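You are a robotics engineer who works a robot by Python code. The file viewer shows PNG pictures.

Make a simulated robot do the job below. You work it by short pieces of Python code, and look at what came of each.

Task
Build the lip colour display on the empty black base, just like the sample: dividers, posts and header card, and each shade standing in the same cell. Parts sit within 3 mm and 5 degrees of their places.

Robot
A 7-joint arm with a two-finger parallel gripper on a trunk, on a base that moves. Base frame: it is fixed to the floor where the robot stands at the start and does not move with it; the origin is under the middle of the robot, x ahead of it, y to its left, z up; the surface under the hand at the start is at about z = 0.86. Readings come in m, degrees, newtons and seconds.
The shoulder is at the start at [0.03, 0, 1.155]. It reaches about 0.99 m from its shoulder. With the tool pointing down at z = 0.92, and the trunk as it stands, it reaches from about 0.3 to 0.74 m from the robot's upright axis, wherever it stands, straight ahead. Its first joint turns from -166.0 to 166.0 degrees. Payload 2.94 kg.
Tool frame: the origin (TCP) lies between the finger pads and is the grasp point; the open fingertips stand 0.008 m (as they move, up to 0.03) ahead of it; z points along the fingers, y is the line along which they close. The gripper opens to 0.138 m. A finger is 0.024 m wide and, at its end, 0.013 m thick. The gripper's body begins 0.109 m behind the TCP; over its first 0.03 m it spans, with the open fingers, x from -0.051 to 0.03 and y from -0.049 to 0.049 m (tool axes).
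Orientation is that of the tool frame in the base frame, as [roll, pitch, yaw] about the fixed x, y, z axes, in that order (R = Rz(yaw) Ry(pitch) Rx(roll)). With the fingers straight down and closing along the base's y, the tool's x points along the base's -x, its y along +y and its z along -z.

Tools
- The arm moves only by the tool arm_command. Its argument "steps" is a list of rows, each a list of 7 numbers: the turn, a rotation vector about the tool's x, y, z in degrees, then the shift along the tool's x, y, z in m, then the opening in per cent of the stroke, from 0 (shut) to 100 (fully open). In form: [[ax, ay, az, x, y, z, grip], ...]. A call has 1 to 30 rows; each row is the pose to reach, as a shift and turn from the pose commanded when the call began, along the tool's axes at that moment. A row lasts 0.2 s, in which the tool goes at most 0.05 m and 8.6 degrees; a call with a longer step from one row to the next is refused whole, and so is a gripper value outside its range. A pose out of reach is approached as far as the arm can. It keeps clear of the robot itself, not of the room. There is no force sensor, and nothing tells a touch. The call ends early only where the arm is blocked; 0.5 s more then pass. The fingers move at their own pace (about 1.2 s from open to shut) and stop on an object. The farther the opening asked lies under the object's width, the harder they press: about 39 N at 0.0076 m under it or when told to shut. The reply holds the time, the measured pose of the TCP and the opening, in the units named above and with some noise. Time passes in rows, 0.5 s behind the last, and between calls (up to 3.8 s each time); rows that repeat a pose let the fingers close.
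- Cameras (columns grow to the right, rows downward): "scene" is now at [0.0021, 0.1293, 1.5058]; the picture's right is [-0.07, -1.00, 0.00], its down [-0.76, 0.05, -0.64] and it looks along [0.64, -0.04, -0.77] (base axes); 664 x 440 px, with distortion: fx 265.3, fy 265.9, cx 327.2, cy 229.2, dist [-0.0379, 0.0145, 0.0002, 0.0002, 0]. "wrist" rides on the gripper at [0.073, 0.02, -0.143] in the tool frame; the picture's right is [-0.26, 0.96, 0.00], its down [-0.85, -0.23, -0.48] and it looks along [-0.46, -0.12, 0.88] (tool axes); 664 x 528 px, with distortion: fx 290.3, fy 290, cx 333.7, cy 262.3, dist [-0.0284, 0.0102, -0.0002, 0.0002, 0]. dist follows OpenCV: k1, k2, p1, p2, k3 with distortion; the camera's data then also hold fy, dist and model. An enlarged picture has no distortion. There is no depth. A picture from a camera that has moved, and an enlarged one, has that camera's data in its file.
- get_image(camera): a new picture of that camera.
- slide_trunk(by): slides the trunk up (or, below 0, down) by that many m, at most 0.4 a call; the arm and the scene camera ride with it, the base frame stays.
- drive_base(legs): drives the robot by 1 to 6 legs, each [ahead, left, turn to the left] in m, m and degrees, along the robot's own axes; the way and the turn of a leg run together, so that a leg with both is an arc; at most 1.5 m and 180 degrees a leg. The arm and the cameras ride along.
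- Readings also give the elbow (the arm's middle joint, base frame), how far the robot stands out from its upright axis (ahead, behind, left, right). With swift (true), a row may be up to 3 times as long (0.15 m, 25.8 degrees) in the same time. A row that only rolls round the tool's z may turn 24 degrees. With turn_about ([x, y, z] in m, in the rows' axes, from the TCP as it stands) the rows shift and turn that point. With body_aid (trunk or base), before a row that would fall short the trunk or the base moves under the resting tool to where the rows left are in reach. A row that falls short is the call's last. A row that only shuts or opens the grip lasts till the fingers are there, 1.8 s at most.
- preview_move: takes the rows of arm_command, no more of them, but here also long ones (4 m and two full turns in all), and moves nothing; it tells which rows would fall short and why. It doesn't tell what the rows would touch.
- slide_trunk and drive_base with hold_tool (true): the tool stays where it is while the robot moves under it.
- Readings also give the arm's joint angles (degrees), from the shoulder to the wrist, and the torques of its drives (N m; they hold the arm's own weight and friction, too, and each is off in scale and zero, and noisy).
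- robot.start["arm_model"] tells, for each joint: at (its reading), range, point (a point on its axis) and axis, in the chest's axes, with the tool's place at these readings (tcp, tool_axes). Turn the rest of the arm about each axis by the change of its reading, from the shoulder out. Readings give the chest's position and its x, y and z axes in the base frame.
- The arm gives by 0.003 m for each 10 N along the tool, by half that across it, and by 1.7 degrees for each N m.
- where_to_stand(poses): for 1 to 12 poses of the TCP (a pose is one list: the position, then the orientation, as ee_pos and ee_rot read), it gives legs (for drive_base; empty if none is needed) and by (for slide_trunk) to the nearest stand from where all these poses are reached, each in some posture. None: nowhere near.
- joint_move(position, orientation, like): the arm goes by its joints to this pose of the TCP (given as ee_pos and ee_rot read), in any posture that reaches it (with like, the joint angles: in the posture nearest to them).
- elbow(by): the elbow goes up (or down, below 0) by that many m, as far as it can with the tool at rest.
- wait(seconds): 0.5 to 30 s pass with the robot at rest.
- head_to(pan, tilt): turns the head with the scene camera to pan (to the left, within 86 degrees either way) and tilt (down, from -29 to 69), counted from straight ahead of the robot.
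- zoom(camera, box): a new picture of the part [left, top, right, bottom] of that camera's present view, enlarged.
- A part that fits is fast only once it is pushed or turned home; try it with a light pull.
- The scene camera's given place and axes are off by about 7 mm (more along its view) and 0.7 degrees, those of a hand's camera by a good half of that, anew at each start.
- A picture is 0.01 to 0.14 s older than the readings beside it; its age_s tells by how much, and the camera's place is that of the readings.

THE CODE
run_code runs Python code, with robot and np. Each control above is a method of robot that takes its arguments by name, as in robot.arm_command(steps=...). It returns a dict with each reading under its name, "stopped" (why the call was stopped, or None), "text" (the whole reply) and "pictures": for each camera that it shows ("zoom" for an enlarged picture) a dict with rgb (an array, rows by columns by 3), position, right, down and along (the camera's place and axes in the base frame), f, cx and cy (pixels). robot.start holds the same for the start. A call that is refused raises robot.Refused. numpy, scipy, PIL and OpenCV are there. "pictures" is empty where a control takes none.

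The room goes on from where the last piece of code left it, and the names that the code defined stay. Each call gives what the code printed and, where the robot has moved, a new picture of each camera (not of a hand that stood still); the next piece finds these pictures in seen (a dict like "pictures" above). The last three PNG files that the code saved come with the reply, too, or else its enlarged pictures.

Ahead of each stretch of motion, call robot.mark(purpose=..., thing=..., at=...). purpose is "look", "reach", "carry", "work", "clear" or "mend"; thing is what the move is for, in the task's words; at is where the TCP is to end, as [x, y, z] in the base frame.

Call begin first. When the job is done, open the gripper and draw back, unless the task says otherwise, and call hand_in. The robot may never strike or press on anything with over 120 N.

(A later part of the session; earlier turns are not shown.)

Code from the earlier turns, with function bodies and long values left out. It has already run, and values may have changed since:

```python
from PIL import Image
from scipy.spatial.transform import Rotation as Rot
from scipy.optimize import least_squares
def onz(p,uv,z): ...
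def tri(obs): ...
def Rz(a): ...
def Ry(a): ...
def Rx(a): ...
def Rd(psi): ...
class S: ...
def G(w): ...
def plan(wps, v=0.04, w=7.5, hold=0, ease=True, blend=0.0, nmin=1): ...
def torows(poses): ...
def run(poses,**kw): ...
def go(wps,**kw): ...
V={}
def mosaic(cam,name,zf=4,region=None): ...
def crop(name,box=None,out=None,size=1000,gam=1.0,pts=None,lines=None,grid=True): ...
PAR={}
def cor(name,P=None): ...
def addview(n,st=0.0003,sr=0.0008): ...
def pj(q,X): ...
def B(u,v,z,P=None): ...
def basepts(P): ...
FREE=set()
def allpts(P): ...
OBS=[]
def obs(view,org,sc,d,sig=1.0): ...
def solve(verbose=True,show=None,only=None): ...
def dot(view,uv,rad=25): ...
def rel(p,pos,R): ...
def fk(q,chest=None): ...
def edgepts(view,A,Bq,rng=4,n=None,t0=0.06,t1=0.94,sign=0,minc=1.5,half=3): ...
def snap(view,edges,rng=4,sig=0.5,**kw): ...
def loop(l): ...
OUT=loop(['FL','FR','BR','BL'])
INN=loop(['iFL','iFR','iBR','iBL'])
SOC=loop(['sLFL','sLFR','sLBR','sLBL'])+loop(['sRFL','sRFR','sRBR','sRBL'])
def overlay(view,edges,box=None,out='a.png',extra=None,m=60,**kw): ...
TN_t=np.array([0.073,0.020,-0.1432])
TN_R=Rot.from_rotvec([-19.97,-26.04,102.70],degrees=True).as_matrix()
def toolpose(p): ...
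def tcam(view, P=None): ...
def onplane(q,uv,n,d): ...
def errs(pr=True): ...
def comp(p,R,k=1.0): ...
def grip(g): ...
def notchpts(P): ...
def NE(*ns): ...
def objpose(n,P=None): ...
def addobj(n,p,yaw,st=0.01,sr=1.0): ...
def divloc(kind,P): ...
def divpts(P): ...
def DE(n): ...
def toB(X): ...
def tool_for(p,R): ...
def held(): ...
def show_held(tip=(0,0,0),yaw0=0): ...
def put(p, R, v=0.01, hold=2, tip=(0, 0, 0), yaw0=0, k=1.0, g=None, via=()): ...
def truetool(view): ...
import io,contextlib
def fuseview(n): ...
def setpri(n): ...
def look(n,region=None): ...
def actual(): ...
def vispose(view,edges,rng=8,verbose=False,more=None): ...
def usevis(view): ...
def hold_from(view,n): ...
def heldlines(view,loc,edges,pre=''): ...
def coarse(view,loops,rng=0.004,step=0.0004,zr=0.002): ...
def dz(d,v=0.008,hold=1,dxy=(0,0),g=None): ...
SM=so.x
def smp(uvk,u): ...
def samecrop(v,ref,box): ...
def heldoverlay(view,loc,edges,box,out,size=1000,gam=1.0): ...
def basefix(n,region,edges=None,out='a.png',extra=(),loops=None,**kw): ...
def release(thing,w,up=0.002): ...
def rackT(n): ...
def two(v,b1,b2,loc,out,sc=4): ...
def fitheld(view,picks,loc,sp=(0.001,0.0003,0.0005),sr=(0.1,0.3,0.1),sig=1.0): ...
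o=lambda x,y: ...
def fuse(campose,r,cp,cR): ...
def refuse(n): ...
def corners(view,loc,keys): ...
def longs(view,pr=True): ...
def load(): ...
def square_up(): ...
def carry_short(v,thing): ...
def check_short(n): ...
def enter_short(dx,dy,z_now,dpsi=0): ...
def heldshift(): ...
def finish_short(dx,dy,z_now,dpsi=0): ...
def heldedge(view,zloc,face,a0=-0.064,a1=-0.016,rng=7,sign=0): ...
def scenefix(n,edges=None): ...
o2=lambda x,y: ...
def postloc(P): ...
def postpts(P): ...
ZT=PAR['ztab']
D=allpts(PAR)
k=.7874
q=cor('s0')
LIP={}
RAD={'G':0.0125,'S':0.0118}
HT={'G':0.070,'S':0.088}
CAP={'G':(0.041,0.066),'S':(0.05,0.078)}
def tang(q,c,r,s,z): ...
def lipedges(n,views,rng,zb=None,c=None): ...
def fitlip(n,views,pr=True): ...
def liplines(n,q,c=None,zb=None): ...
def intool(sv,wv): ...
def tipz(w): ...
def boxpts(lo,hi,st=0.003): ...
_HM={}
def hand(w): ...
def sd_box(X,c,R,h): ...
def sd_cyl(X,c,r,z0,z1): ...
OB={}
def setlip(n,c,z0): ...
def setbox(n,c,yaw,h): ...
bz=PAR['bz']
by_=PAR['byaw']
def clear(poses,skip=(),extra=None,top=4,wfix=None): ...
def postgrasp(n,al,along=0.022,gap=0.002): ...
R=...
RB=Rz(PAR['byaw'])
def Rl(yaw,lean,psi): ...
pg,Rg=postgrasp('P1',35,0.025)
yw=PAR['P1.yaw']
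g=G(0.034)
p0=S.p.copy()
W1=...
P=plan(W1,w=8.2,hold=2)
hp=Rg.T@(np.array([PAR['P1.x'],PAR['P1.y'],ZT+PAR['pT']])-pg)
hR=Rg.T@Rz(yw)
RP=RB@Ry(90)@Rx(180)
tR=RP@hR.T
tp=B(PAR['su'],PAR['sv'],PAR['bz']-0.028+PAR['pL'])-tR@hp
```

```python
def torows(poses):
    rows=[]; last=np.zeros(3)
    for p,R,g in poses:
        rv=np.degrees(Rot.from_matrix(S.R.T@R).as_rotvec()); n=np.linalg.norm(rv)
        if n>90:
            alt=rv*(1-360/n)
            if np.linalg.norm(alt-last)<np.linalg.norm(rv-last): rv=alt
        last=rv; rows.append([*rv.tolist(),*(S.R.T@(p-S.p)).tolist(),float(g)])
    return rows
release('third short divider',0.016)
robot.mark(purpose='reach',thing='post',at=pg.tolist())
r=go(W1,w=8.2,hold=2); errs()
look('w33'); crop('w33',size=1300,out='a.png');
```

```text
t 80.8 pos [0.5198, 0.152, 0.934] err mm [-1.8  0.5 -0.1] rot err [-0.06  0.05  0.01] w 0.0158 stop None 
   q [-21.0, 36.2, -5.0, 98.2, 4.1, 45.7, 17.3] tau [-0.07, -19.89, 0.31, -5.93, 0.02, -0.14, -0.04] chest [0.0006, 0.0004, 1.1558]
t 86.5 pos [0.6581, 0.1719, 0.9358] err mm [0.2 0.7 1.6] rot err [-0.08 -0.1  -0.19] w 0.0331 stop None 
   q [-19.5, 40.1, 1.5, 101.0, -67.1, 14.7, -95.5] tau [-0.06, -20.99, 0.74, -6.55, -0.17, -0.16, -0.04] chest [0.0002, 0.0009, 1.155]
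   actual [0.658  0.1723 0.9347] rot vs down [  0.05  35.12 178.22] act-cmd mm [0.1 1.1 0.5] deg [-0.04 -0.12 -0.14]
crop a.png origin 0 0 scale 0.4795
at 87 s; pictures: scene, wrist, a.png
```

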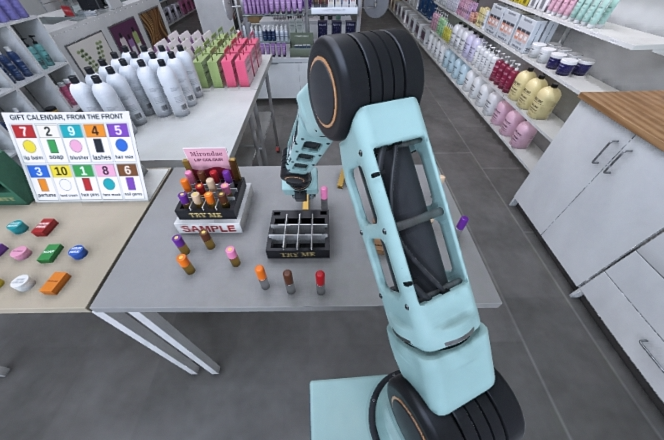

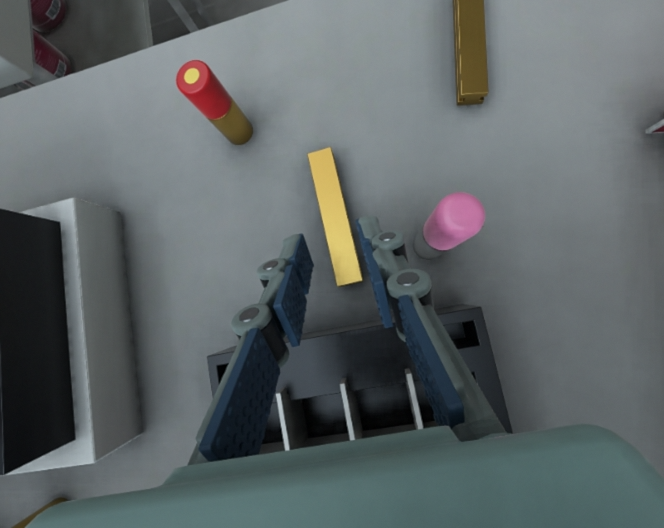

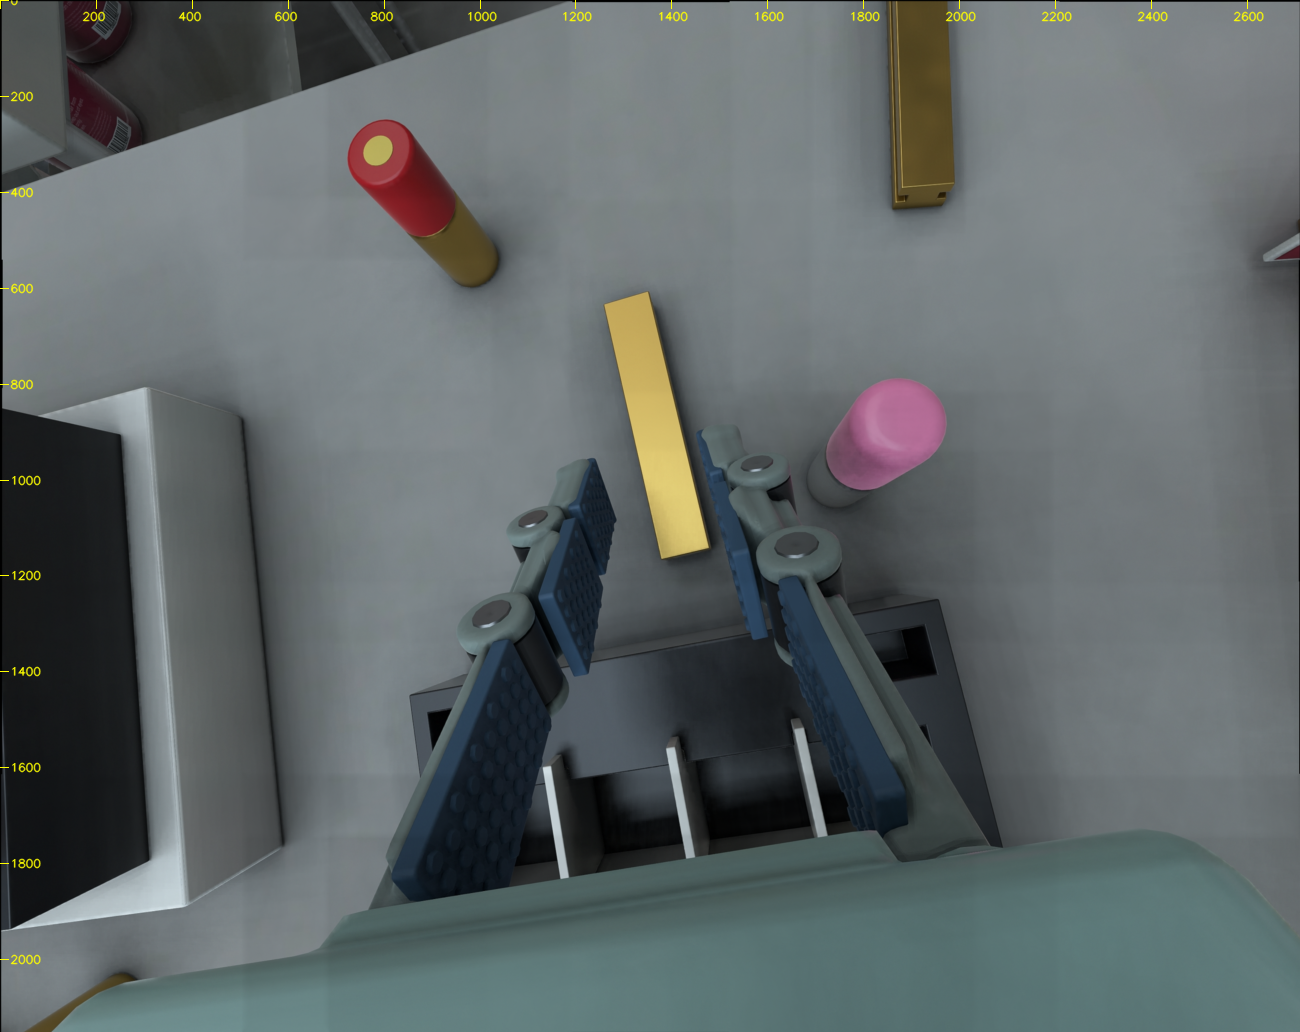

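```python
k=.4795
obs('w33',(0,0),k,dict(P1XLt=(604,304),P1XRt=(648,292),P1NLt=(662,559),P1NRt=(709,548),BL=(410,695),BR=(939,599),P2NLt=(902,188),P2NRt=(955,183),P2NLb=(894,209),P2NRb=(945,206)),2.0)
c,a=dot('w33',np.array([378,150])/k,50); obs('w33',(0,0),1,{'redG':c},0.7)
OBS[:]=[o for o in OBS if not(o[0]=='w2' and o[1]=='P1NRt')]
solve(False)
PT=lambda n:loop([n+'NLt',n+'NRt',n+'XRt',n+'XLt'])
snap('w33',PT('P1')+[('BL','BR'),('FR','BR'),('sRBL','sRBR'),('sRBR','sRFR'),('sRFR','sRFL')],rng=4)
with contextlib.redirect_stdout(io.StringIO()) as f: solve(show=lambda n:n[0] in 'pPz' and n[:-2] not in FREE or n[:3] in('wri','bx','by','bya','bz','w33'))
print('\n'.join(l for l in f.getvalue().split('\n') if 'big' not in l or 'w33' in l))
overlay('w33',PT('P1')+PT('P2')+OUT+SOC,box=(800,200,2150,1700),size=1300,gam=.7,out='a.png');
```

```text
w33 snapped ['P1NLt-P1NRt', 'P1NRt-P1XRt', 'P1XRt-P1XLt', 'P1XLt-P1NLt', 'BL-BR', 'FR-BR', 'sRBL-sRBR', 'sRBR-sRFR', 'sRFR-sRFL']
rms pts 0.5442693178042659
rms edges 1.10762906483029
  big w33 P2NRb [-5.9394 -1.8465]
  bigE ('w33', 'sRBL', 'sRBR') [-1.3556 -1.3987]
  bigE ('w33', 'sRFR', 'sRFL') [-2.0851 -2.3637]
  prior w6_tz 0.00093 2.3
  prior w32_tx 0.00113 2.8
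wrist_tx -0.0007±0.0002; wrist_rx 0.0021±0.0004; wrist_ty -0.0030±0.0003; wrist_ry 0.0025±0.0005; wrist_tz 0.0032±0.0007; wrist_rz 0.0022±0.0009; wrist_f -0.0002±0.0004; bx 0.5237±0.0001; by 0.1920±0.0001; byaw -3.3228±0.0553; bz 0.9014±0.0008; zt 0.8620±0.0008; zf 0.8729±0.0009; pL 0.1093±0.0002; pW 0.0096±0.0000; pT 0.0067±0.0001; ztab 0.8600±0.0008; pgw 0.0021±0.0001; pgd 0.0036±0.0001; P1.x 0.6497±0.0002; P1.y 0.1715±0.0002; P1.yaw -1.6268±0.0851; P2.x 0.7647±0.0004; P2.y 0.0421±0.0003; P2.yaw -15.2841±0.1782; w33_tx 0.0001±0.0004; w33_rx 0.0010±0.0012; w33_ty 0.0001±0.0002; w33_ry -0.0015±0.0012; w33_tz -0.0001±0.0002; w33_rz 0.0001±0.0006

crop a.png origin 800 200 scale 0.8667
at 87 s; pictures: a.png
```

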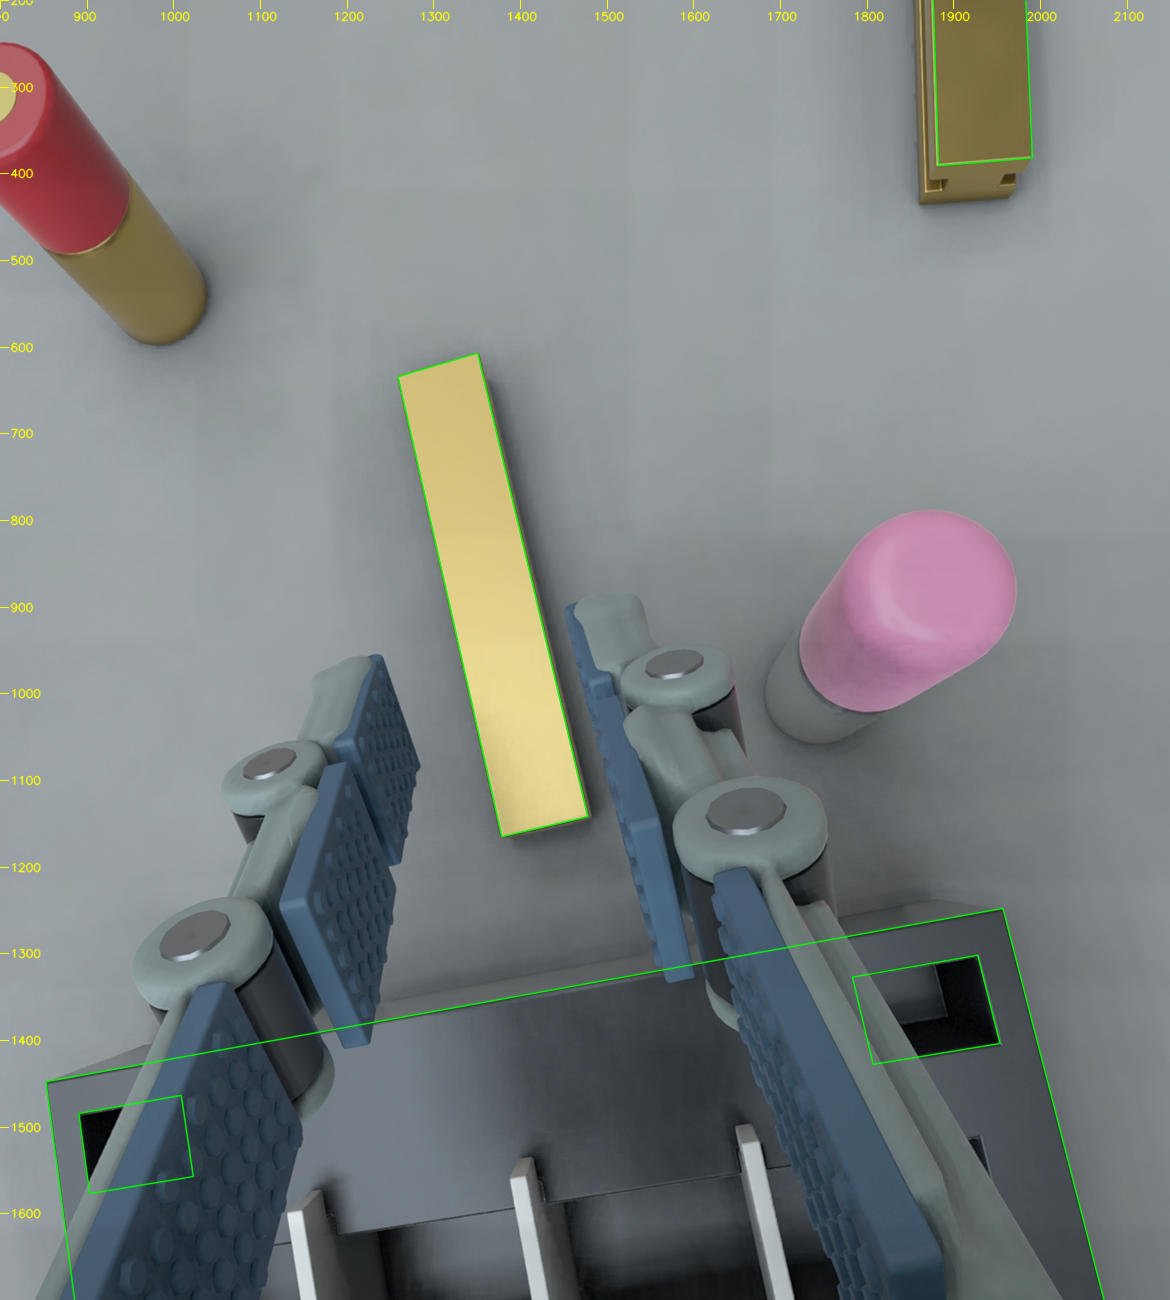

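```python
ZT=PAR['ztab']; RB=Rz(PAR['byaw']); RP=RB@Ry(90)@Rx(180); SM[2]-=0.0015
def tipz(w): return float(np.interp(w,[0,0.02,0.04,0.138],[0.030,0.030,0.0295,0.008]))
_HM.clear()
def postgrasp(n,al,along=0.025,gap=0.002):
    R=Rz(PAR[n+'.yaw'])@Ry(-al)@Rd(180); a=np.radians(al)
    tip=np.array([PAR[n+'.x'],PAR[n+'.y'],ZT+gap+0.012*np.sin(a)])+Rz(PAR[n+'.yaw'])[:,0]*along
    return tip-0.030*R[:,2],R
usevis('w33')
pg,Rg=postgrasp('P1',35,gap=0.0018); p,R=comp(pg,Rg,0.7)
r=go([(p,R,S.g)],v=0.012,hold=2); errs()
look('w34',region=(150,60,520,400))
snap('w34',PT('P1')[1:]+[('BL','BR'),('FR','BR')],rng=7); solve(False,only=lambda n:n.startswith('w34_')); snap('w34',PT('P1')[1:]+[('BL','BR'),('FR','BR')],rng=3); solve(False,only=lambda n:n.startswith('w34_'))
usevis('w34'); S.hp=S.aR.T@(np.array([PAR['P1.x'],PAR['P1.y'],ZT+PAR['pT']])-S.ap); S.hR=S.aR.T@Rz(PAR['P1.yaw']); print(S.hp, S.ap+S.aR@[-0.012,0,0.030])
overlay('w34',PT('P1')+OUT,box=(0,0,1500,1380),size=1100,gam=.8,out='a.png');
```

```text
vision [0.6581 0.1724 0.9346] act-cmd mm [0.2 1.1 0.4] deg [ 0.01 -0.2  -0.13]
t 88.0 pos [0.6587, 0.1712, 0.8939] err mm [1.3 0.7 1. ] rot err [-0.07 -0.14  0.18] w 0.0331 stop None 
   q [-27.4, 45.2, -9.3, 100.9, -74.7, 7.3, -83.3] tau [0.49, -21.72, -0.39, -5.8, -0.06, 0.1, -0.12] chest [0.0001, 0.001, 1.155]
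   actual [0.6583 0.1712 0.8932] rot vs down [  0.07  35.04 178.62] act-cmd mm [0.9 0.7 0.3] deg [-0.05 -0.18  0.12]
w34 snapped ['P1NRt-P1XRt', 'P1XRt-P1XLt', 'P1XLt-P1NLt', 'BL-BR']
w34 snapped ['P1NRt-P1XRt', 'P1XRt-P1XLt', 'P1XLt-P1NLt', 'BL-BR']
   vision [0.6576 0.1712 0.8935] act-cmd mm [0.2 0.7 0.5] deg [-0.05 -0.19  0.15]
[-0.0219 -0.0002  0.0174] [0.665 0.171 0.862]
crop a.png origin 0 0 scale 0.7333
at 88 s; pictures: scene, wrist, a.png
```

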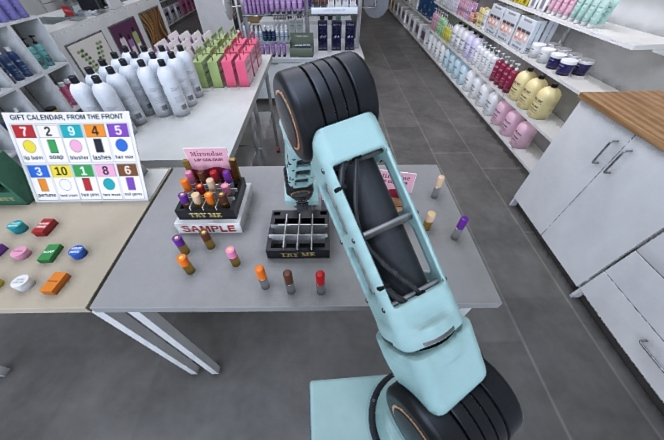

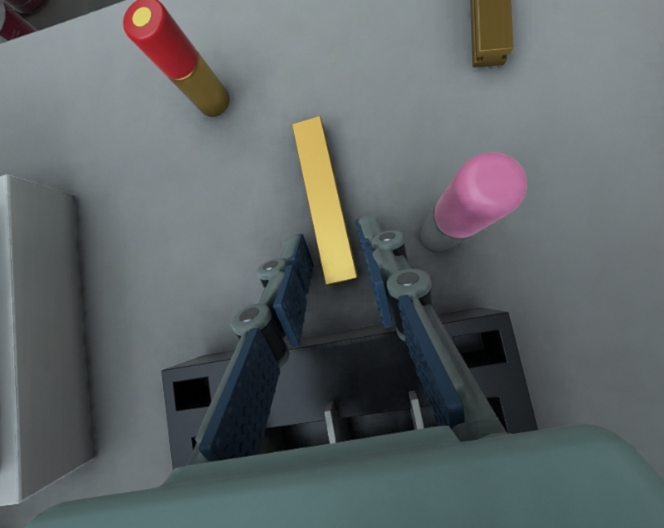

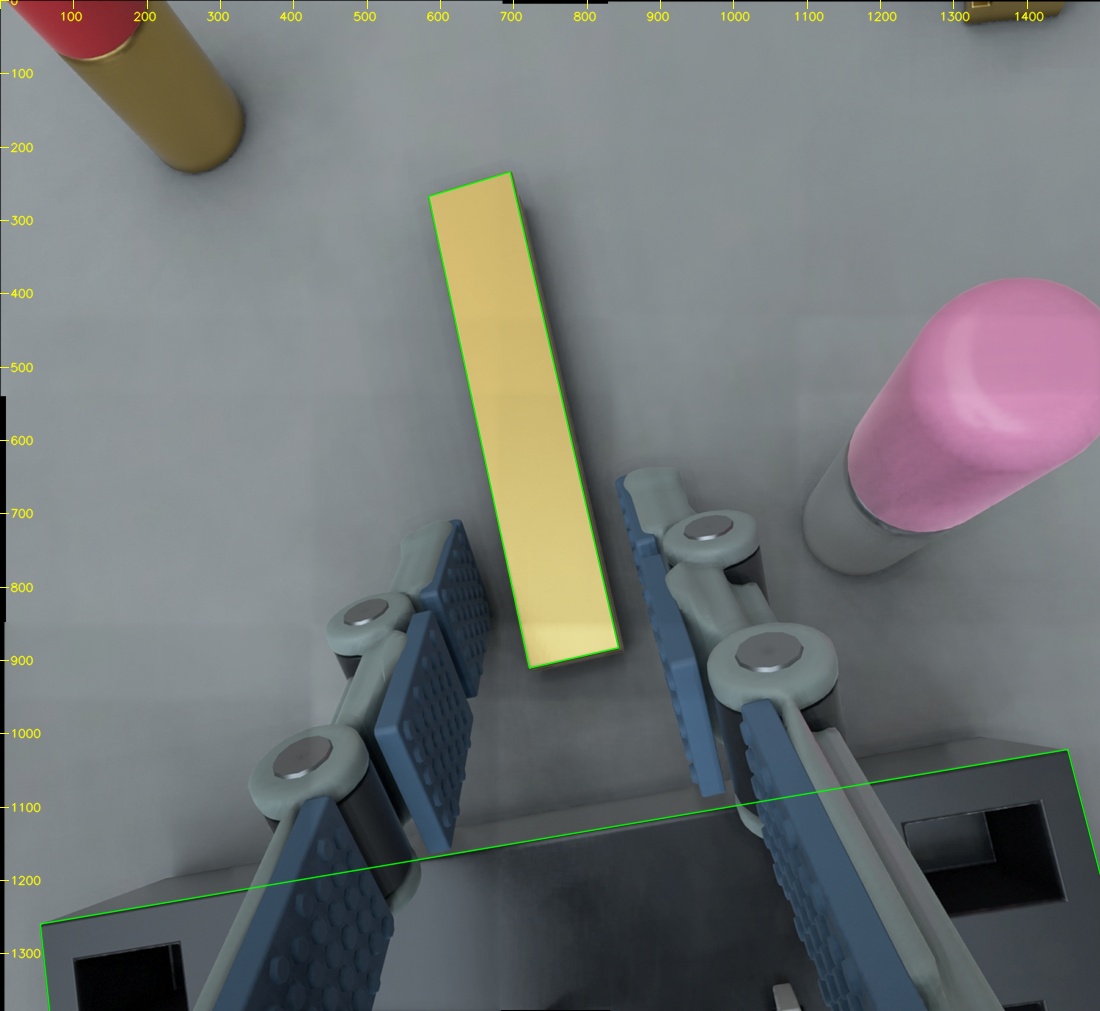

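```python
grip(0)
def PE():
    e=[]
    for n in 'NX': e+=loop([n+k for k in ('Lt','Rt','Rtg','Rth','Rbh','Rbg','Rb','Lb','Lbg','Lbh','Lth','Ltg')])
    return e+[('N'+k,'X'+k) for k in ('Lt','Rt','Lb','Rb')]
look('w35',region=(250,80,420,340))
heldoverlay('w35',postloc(PAR),PE(),None,'a.png',1100)
def postcloud(): return S.hp+boxpts((0,-.01,-.007),(.11,.01,.007),.004)@S.hR.T
def postpath(s,yw):
    tp,tR=tool_for(B(PAR['su'],s*PAR['sv'],PAR['bz']+0.004+PAR['pL']),RP); p0=S.p.copy(); by=PAR['byaw']
    mid=(p0+tp)/2
    return [(p0+[0,0,0.03],S.R,0,0.015),(p0+[0,0,0.085],S.R,0,0.03),(np.r_[p0[:2]*.8+tp[:2]*.2,1.025],Rl(yw*.75+by*.25,39,140),0),(np.r_[mid[:2],1.045],Rl((yw+by)/2,45,85),0),(tp+[0,0,0.03],Rl(by,53,15),0),(tp+[0,0,0.015],tR,0,0.015),(tp,tR,0,0.007)],tp
W2,tp=postpath(1,PAR['P1.yaw']); P=plan(W2,w=8.2,hold=3); print(len(P)); clear(P[4:],extra=postcloud(),wfix=0.019,top=6)
print(robot.preview_move(steps=torows(P[::2]))['text'])
```

```text
t 88.8 pos [0.6588, 0.1712, 0.8939] err mm [1.4 0.7 1. ] rot err [-0.07 -0.14  0.18] w 0.0202 stop None 
   q [-27.4, 45.2, -9.3, 100.9, -74.7, 7.3, -83.3] tau [-0.01, -21.06, -0.81, -6.04, -0.14, -0.02, -0.06] chest [0.0002, 0.001, 1.1549]
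crop a.png origin 0 0 scale 1.0486
33
clear mm: [(('held', 'base'), 1.9, 25), (('held', 'S2'), 20.1, 21), (('fingers', 'pinkS'), 32.0, 0), (('held', 'pinkS'), 37.0, 11), (('held', 'S1'), 40.5, 17), (('held', 'table'), 44.8, 25)]
every row is in reach
at 89 s; pictures: scene, wrist, a.png
```

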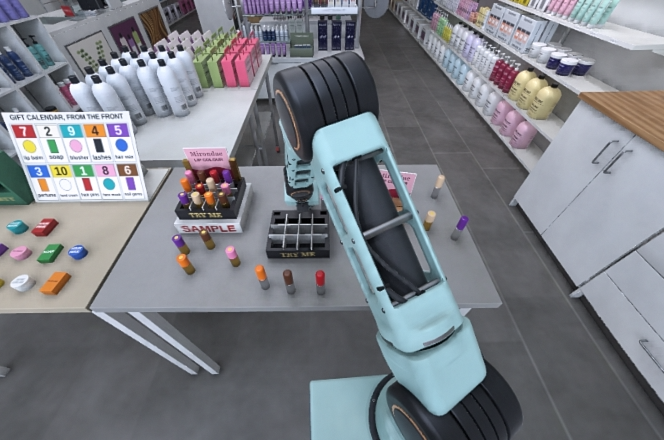

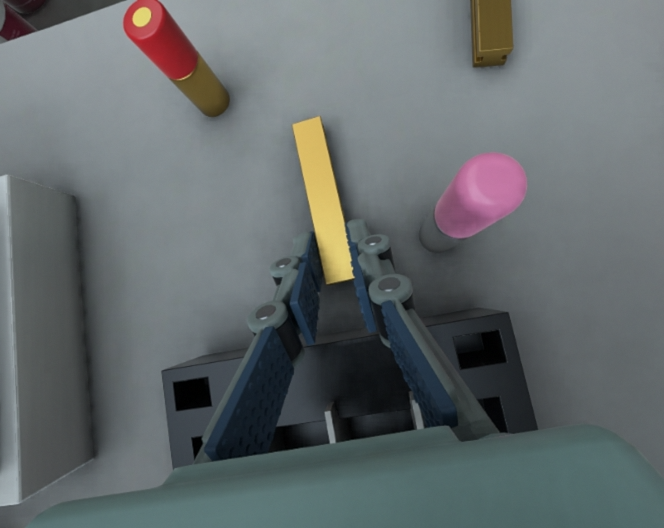

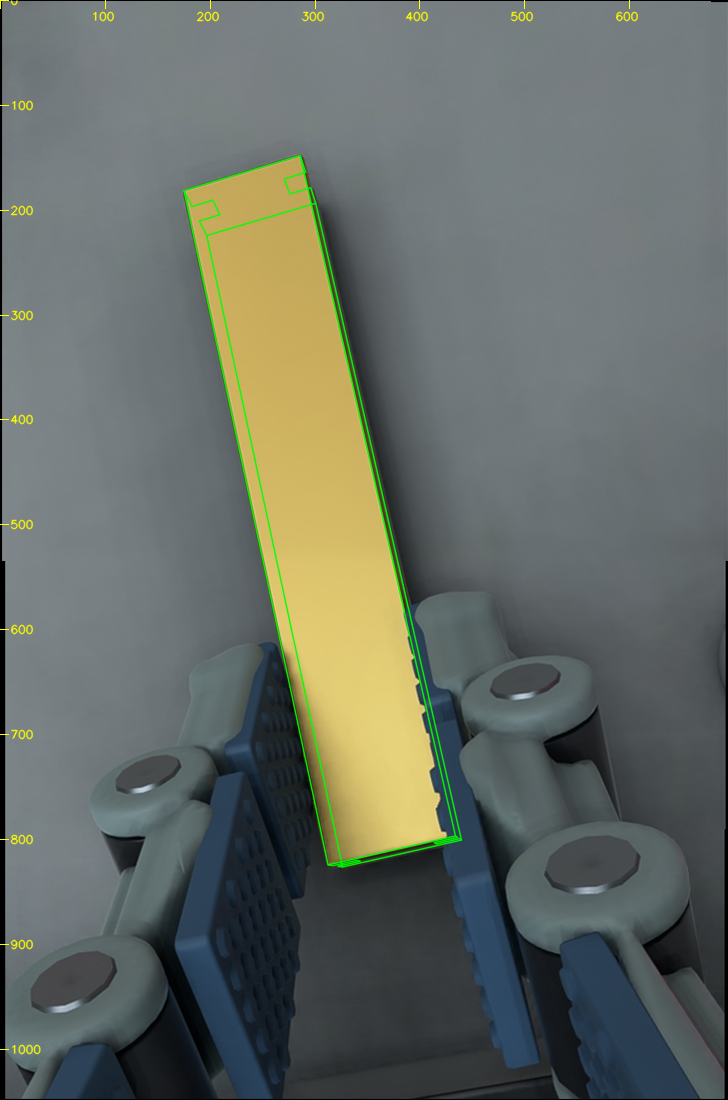

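```python
robot.mark(purpose='carry',thing='post',at=(tp-[0,0,0.032]).tolist())
r=go([W2[0]],hold=0)
look('w36',region=(250,80,420,340))
heldoverlay('w36',postloc(PAR),PE(),None,'a.png',1100);
```

```text
t 90.1 pos [0.6574, 0.1716, 0.9223] err mm [ 0.   1.1 -0.6] rot err [-0.07 -0.14  0.18] w 0.0202 stop None 
   q [-21.0, 41.2, -0.8, 101.3, -69.5, 12.7, -92.6] tau [0.72, -21.98, 0.83, -6.24, -0.15, -0.12, -0.11] chest [0.0002, 0.0011, 1.1549]
crop a.png origin 0 0 scale 1.0486
at 90 s; pictures: scene, wrist, a.png
```

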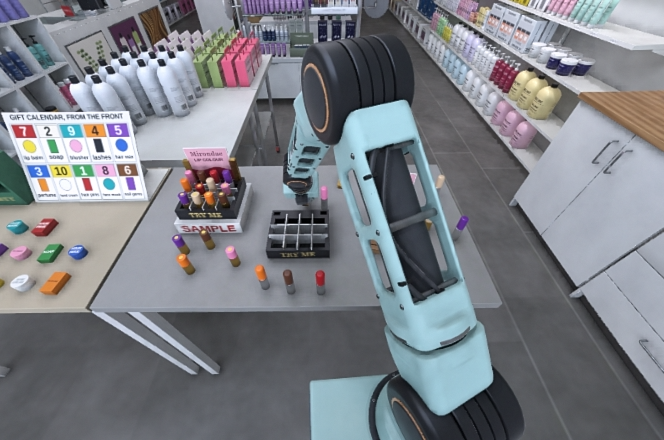

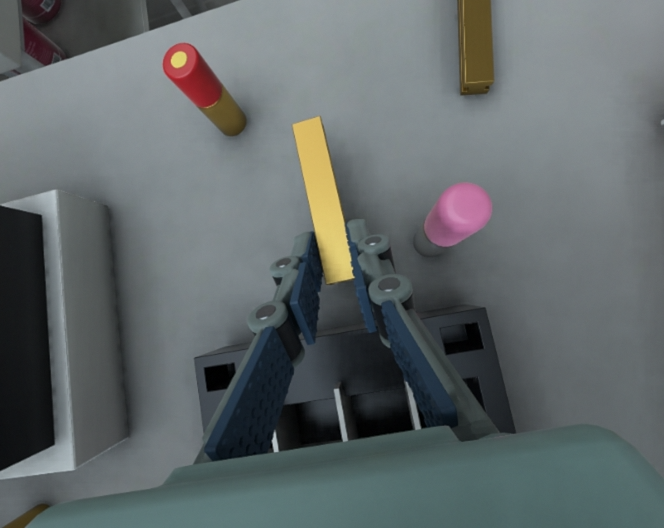

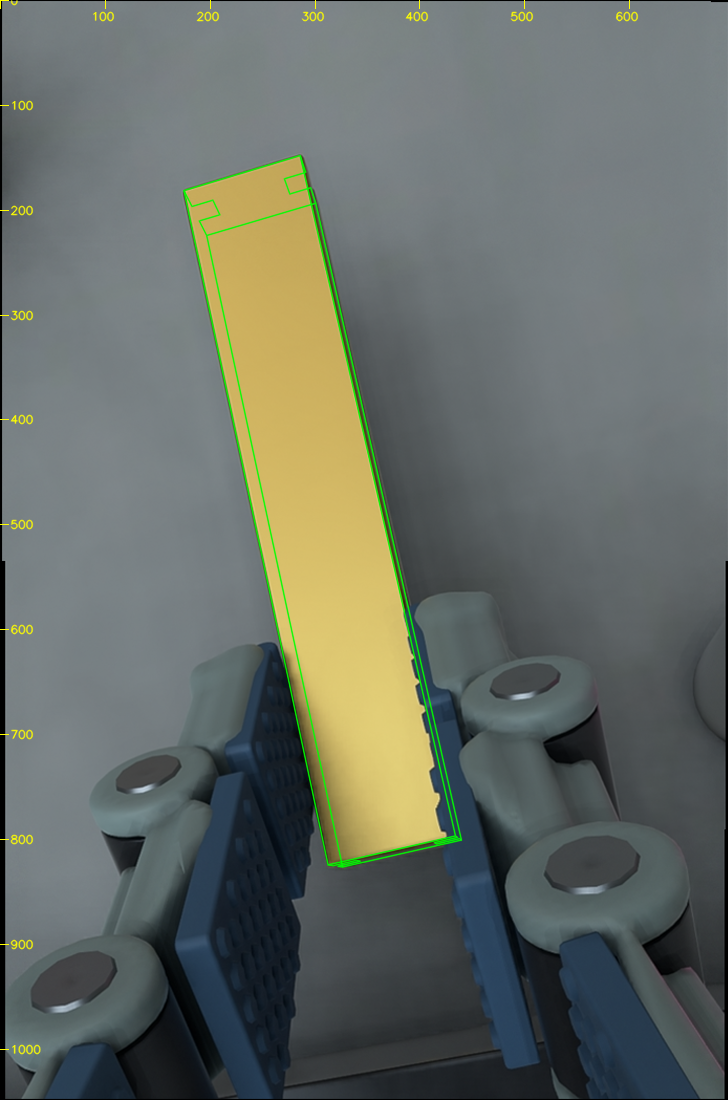

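```python
P=plan(W2[1:],w=8.3,hold=2); print(len(P))
r=run(P); errs()
look('w37',region=(120,20,520,400))
tipP=(PAR['pL'],0,0)
def show_post():
    p,R=held(); print('   post tip in base frame mm',(toB(p+R@np.array(tipP))*1000).round(2),'rot',Rot.from_matrix(RB.T@R@RP.T@RB).as_rotvec(degrees=True).round(2))
show_post()
overlay('w37',OUT+SOC+heldlines('w37',postloc(PAR),PE()),box=(0,0,1630,1550),size=1300,gam=.7,out='a.png');
```

```text
30
t 96.2 pos [0.5825, 0.2628, 1.007] err mm [ 0.4 -0.9  0.2] rot err [ 0.06 -0.16  0.12] w 0.0202 stop None 
   q [-88.1, 52.2, -62.1, 116.8, -2.5, -5.4, 60.3] tau [0.12, -15.99, -7.36, -4.17, 0.09, -0.87, -0.08] chest [0.0002, 0.001, 1.155]
   actual [0.5819 0.2634 1.007 ] rot vs down [ -0.34 -55.05  -2.92] act-cmd mm [-0.1 -0.3  0.2] deg [ 0.04 -0.1   0.07]
   post tip in base frame mm [81.01 74.65  4.22] rot [ 0.04 -0.1   0.07]
crop a.png origin 0 0 scale 0.7975
at 96 s; pictures: scene, wrist, a.png
```

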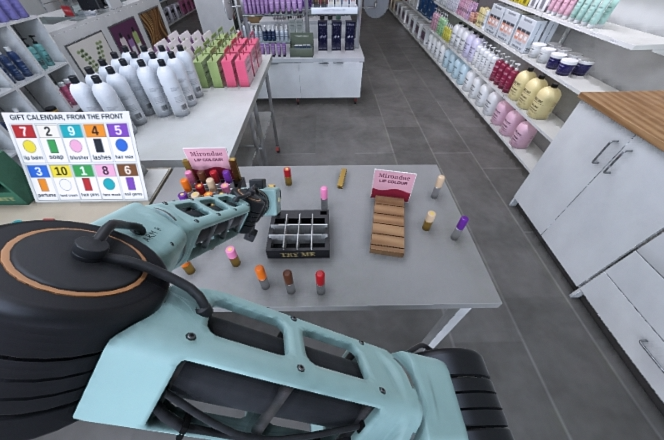

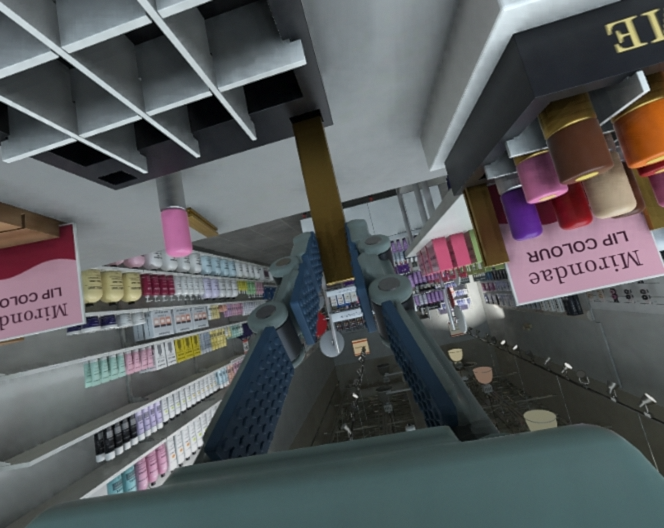

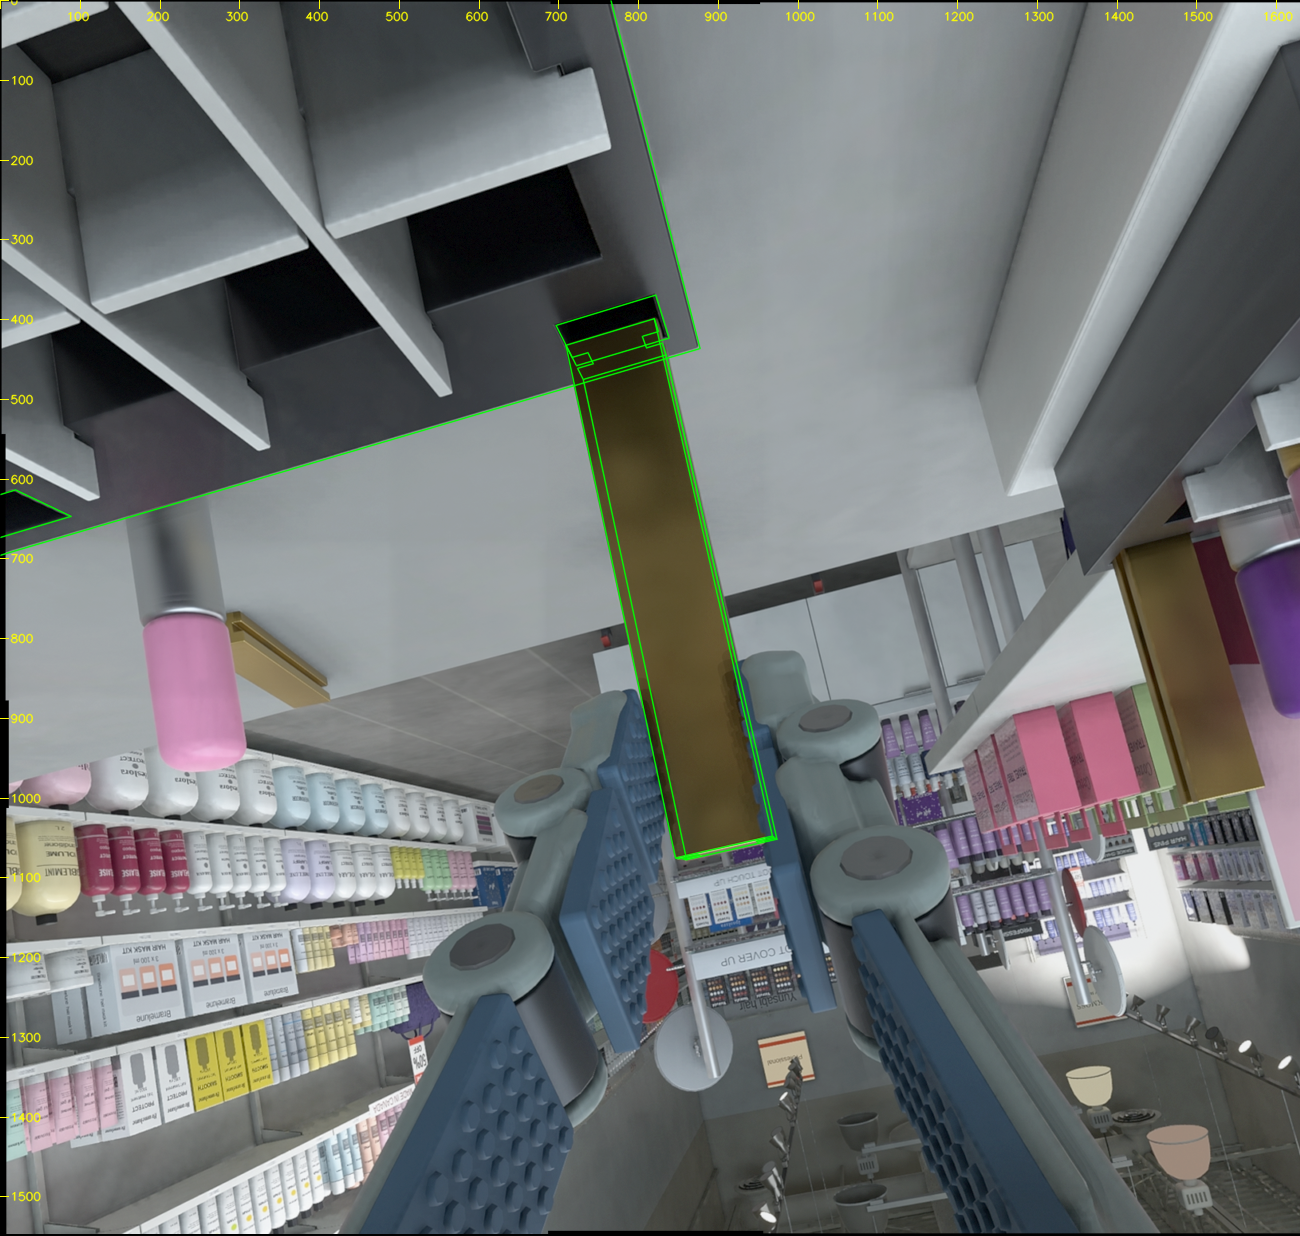

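```python
print(S.last['elbow'])
look('w38',region=(0,0,420,264))
EL=[('BL','FL'),('BR','BL'),('iBR','iBL'),('iBL','iFL'),('sLFL','sLFR'),('sLBL','sLFL'),('sRFL','sRFR'),('sRBL','sRFL'),('FR','BR')]
vispose('w38',EL,rng=4); usevis('w38'); show_post()
L=heldlines('w38',postloc(PAR),PE()); c=pj(cor('w38'),B(PAR['su'],PAR['sv'],PAR['bz']))
a=overlay('w38',OUT+INN+SOC+[l for l,e in zip(L,PE()) if e in (('XLt','XRt'),('NLt','XLt'),('NRt','XRt'))],box=(*(c-110),*(c+110)),size=770,gam=.5,out=False); b=crop('w38',(*(c-110),*(c+110)),size=770,gam=.5,out=False); Image.fromarray(np.hstack([a,b])).save('a.png')
mosaic('scene','s38',zf=6,region=(240,180,350,263)); scenefix('s38',OUT[:3]+[('bFL','bFR')]+SOC[4:])
overlay('s38',OUT+SOC+L,box=(80,0,380,260),size=1200,gam=.8,out='c.png');
```

```text
[0.0701, 0.2949, 1.3632]
6 edges rms edges 1.0602830504814627
  prior w6_tz 0.00093 2.3
  prior w32_tx 0.00113 2.8
w38_tx 0.0009±0.0002; w38_ty -0.0000±0.0001; w38_tz -0.0004±0.0002
   vision [0.5829 0.2634 1.0067] act-cmd mm [ 0.8 -0.3 -0.2] deg [ 0.07 -0.13  0.05]
   post tip in base frame mm [82.   74.75  3.87] rot [ 0.07 -0.13  0.05]
crop False origin 1144 386 scale 3.5
crop False origin 1144 386 scale 3.5
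crop c.png origin 80 0 scale 4.0
at 96 s; pictures: a.png, c.png
```

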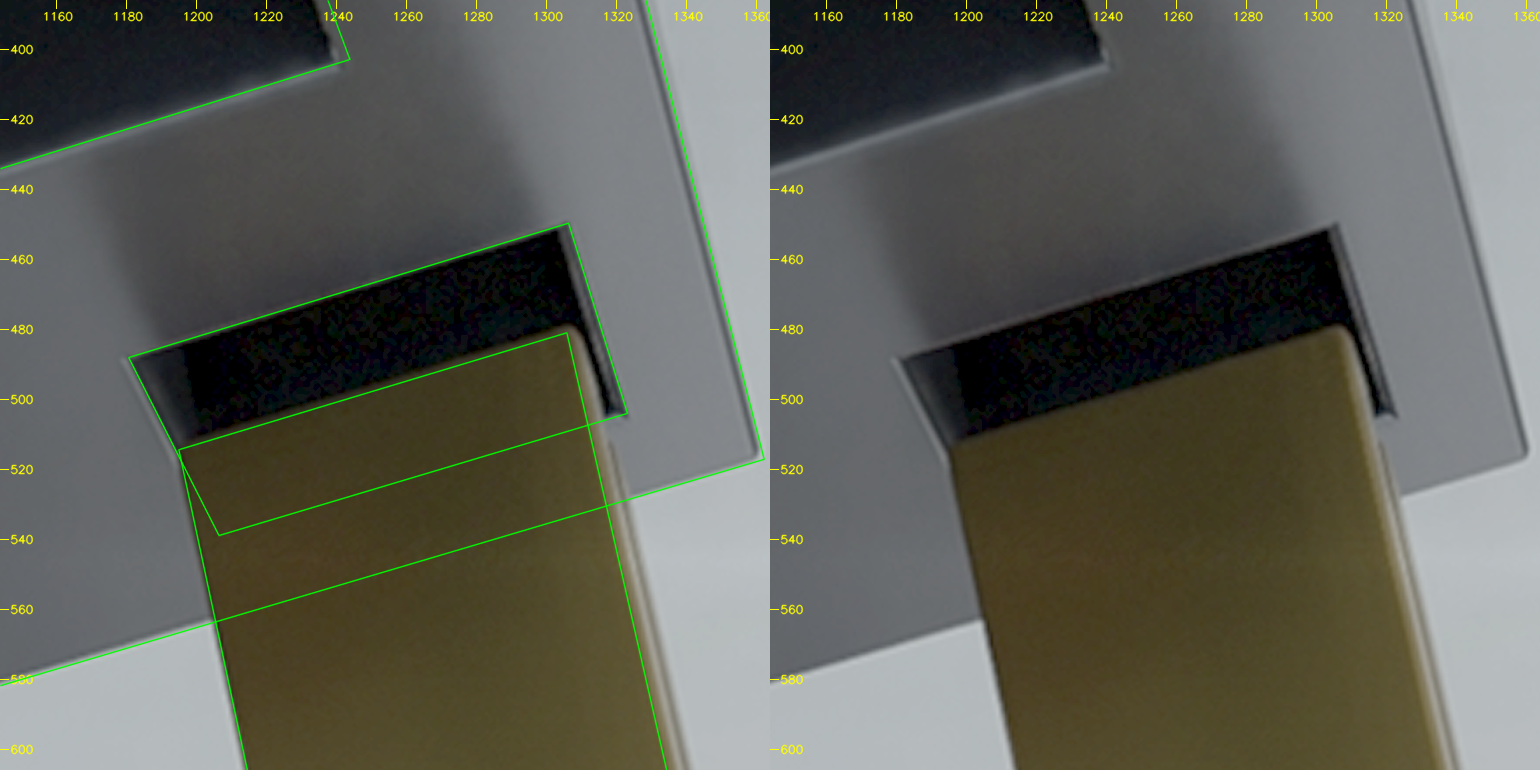

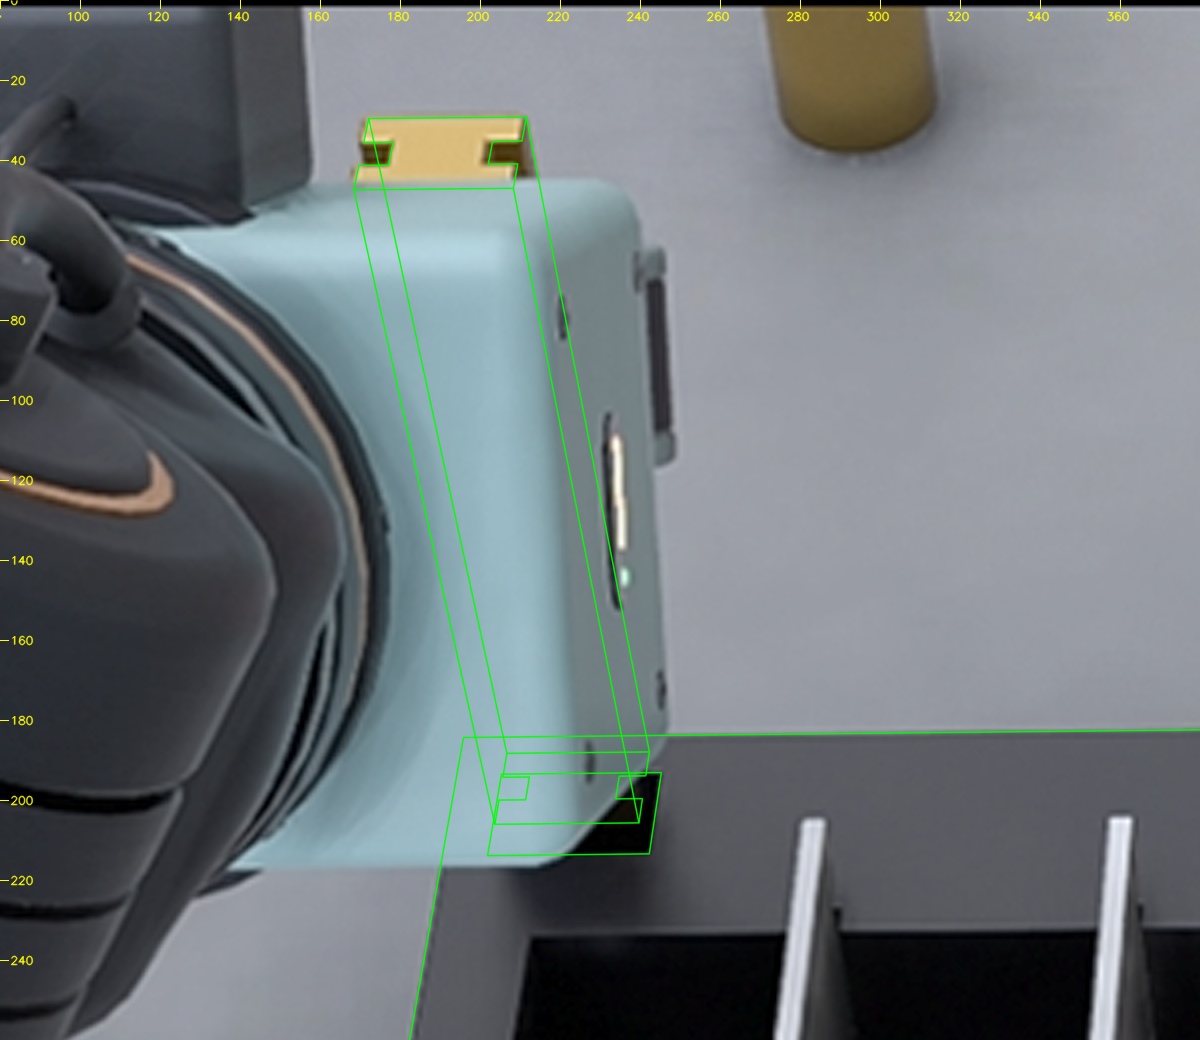

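```python
PAR['pL']=0.1096; tipP=(PAR['pL'],0,0)
def check_post(n,s,out='a.png'):
    look(n,region=(0,0,420,200) if s>0 else (250,0,664,200))
    vispose(n,EL,rng=4); usevis(n); show_post()
    L=heldlines(n,postloc(PAR),PE()); c=pj(cor(n),B(PAR['su'],s*PAR['sv'],PAR['bz']))
    a=overlay(n,OUT+INN+SOC+[l for l,e in zip(L,PE()) if e in (('XLt','XRt'),('NLt','XLt'),('NRt','XRt'))],box=(*(c-110),*(c+110)),size=770,gam=.5,out=False); b=crop(n,(*(c-110),*(c+110)),size=770,gam=.5,out=False); Image.fromarray(np.hstack([a,b])).save(out)
p0=S.p.copy()
r=go([(p0+[-0.0008,0.0001,-0.0025],S.R,0,0.0015)],hold=2,ease=False); load()
check_post('w39',1)
```

```text
t 97.1 pos [0.5804, 0.2639, 1.0041] err mm [-0.9  0.1 -0.2] rot err [ 0.06 -0.16  0.12] w 0.0202 stop None 
   q [-88.1, 52.6, -62.0, 117.0, -2.3, -5.7, 60.4] tau [0.49, -15.93, -7.29, -4.35, 0.16, -0.91, -0.09] chest [0.0002, 0.001, 1.155]
   reports - cmd mm [-0.   0.4  0.2]
6 edges rms edges 1.045133399531782
  prior w6_tz 0.00093 2.3
  prior w32_tx 0.00113 2.8
  prior w38_tx 0.00095 2.4
w39_tx 0.0005±0.0002; w39_ty -0.0006±0.0001; w39_tz -0.0004±0.0002
   vision [0.5818 0.2635 1.0041] act-cmd mm [ 0.5 -0.3 -0.3] deg [ 0.08 -0.14  0.09]
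   post tip in base frame mm [80.92 74.82  0.99] rot [ 0.09 -0.13  0.09]
crop False origin 1148 404 scale 3.5
crop False origin 1148 404 scale 3.5
at 97 s; pictures: scene, wrist, a.png
```

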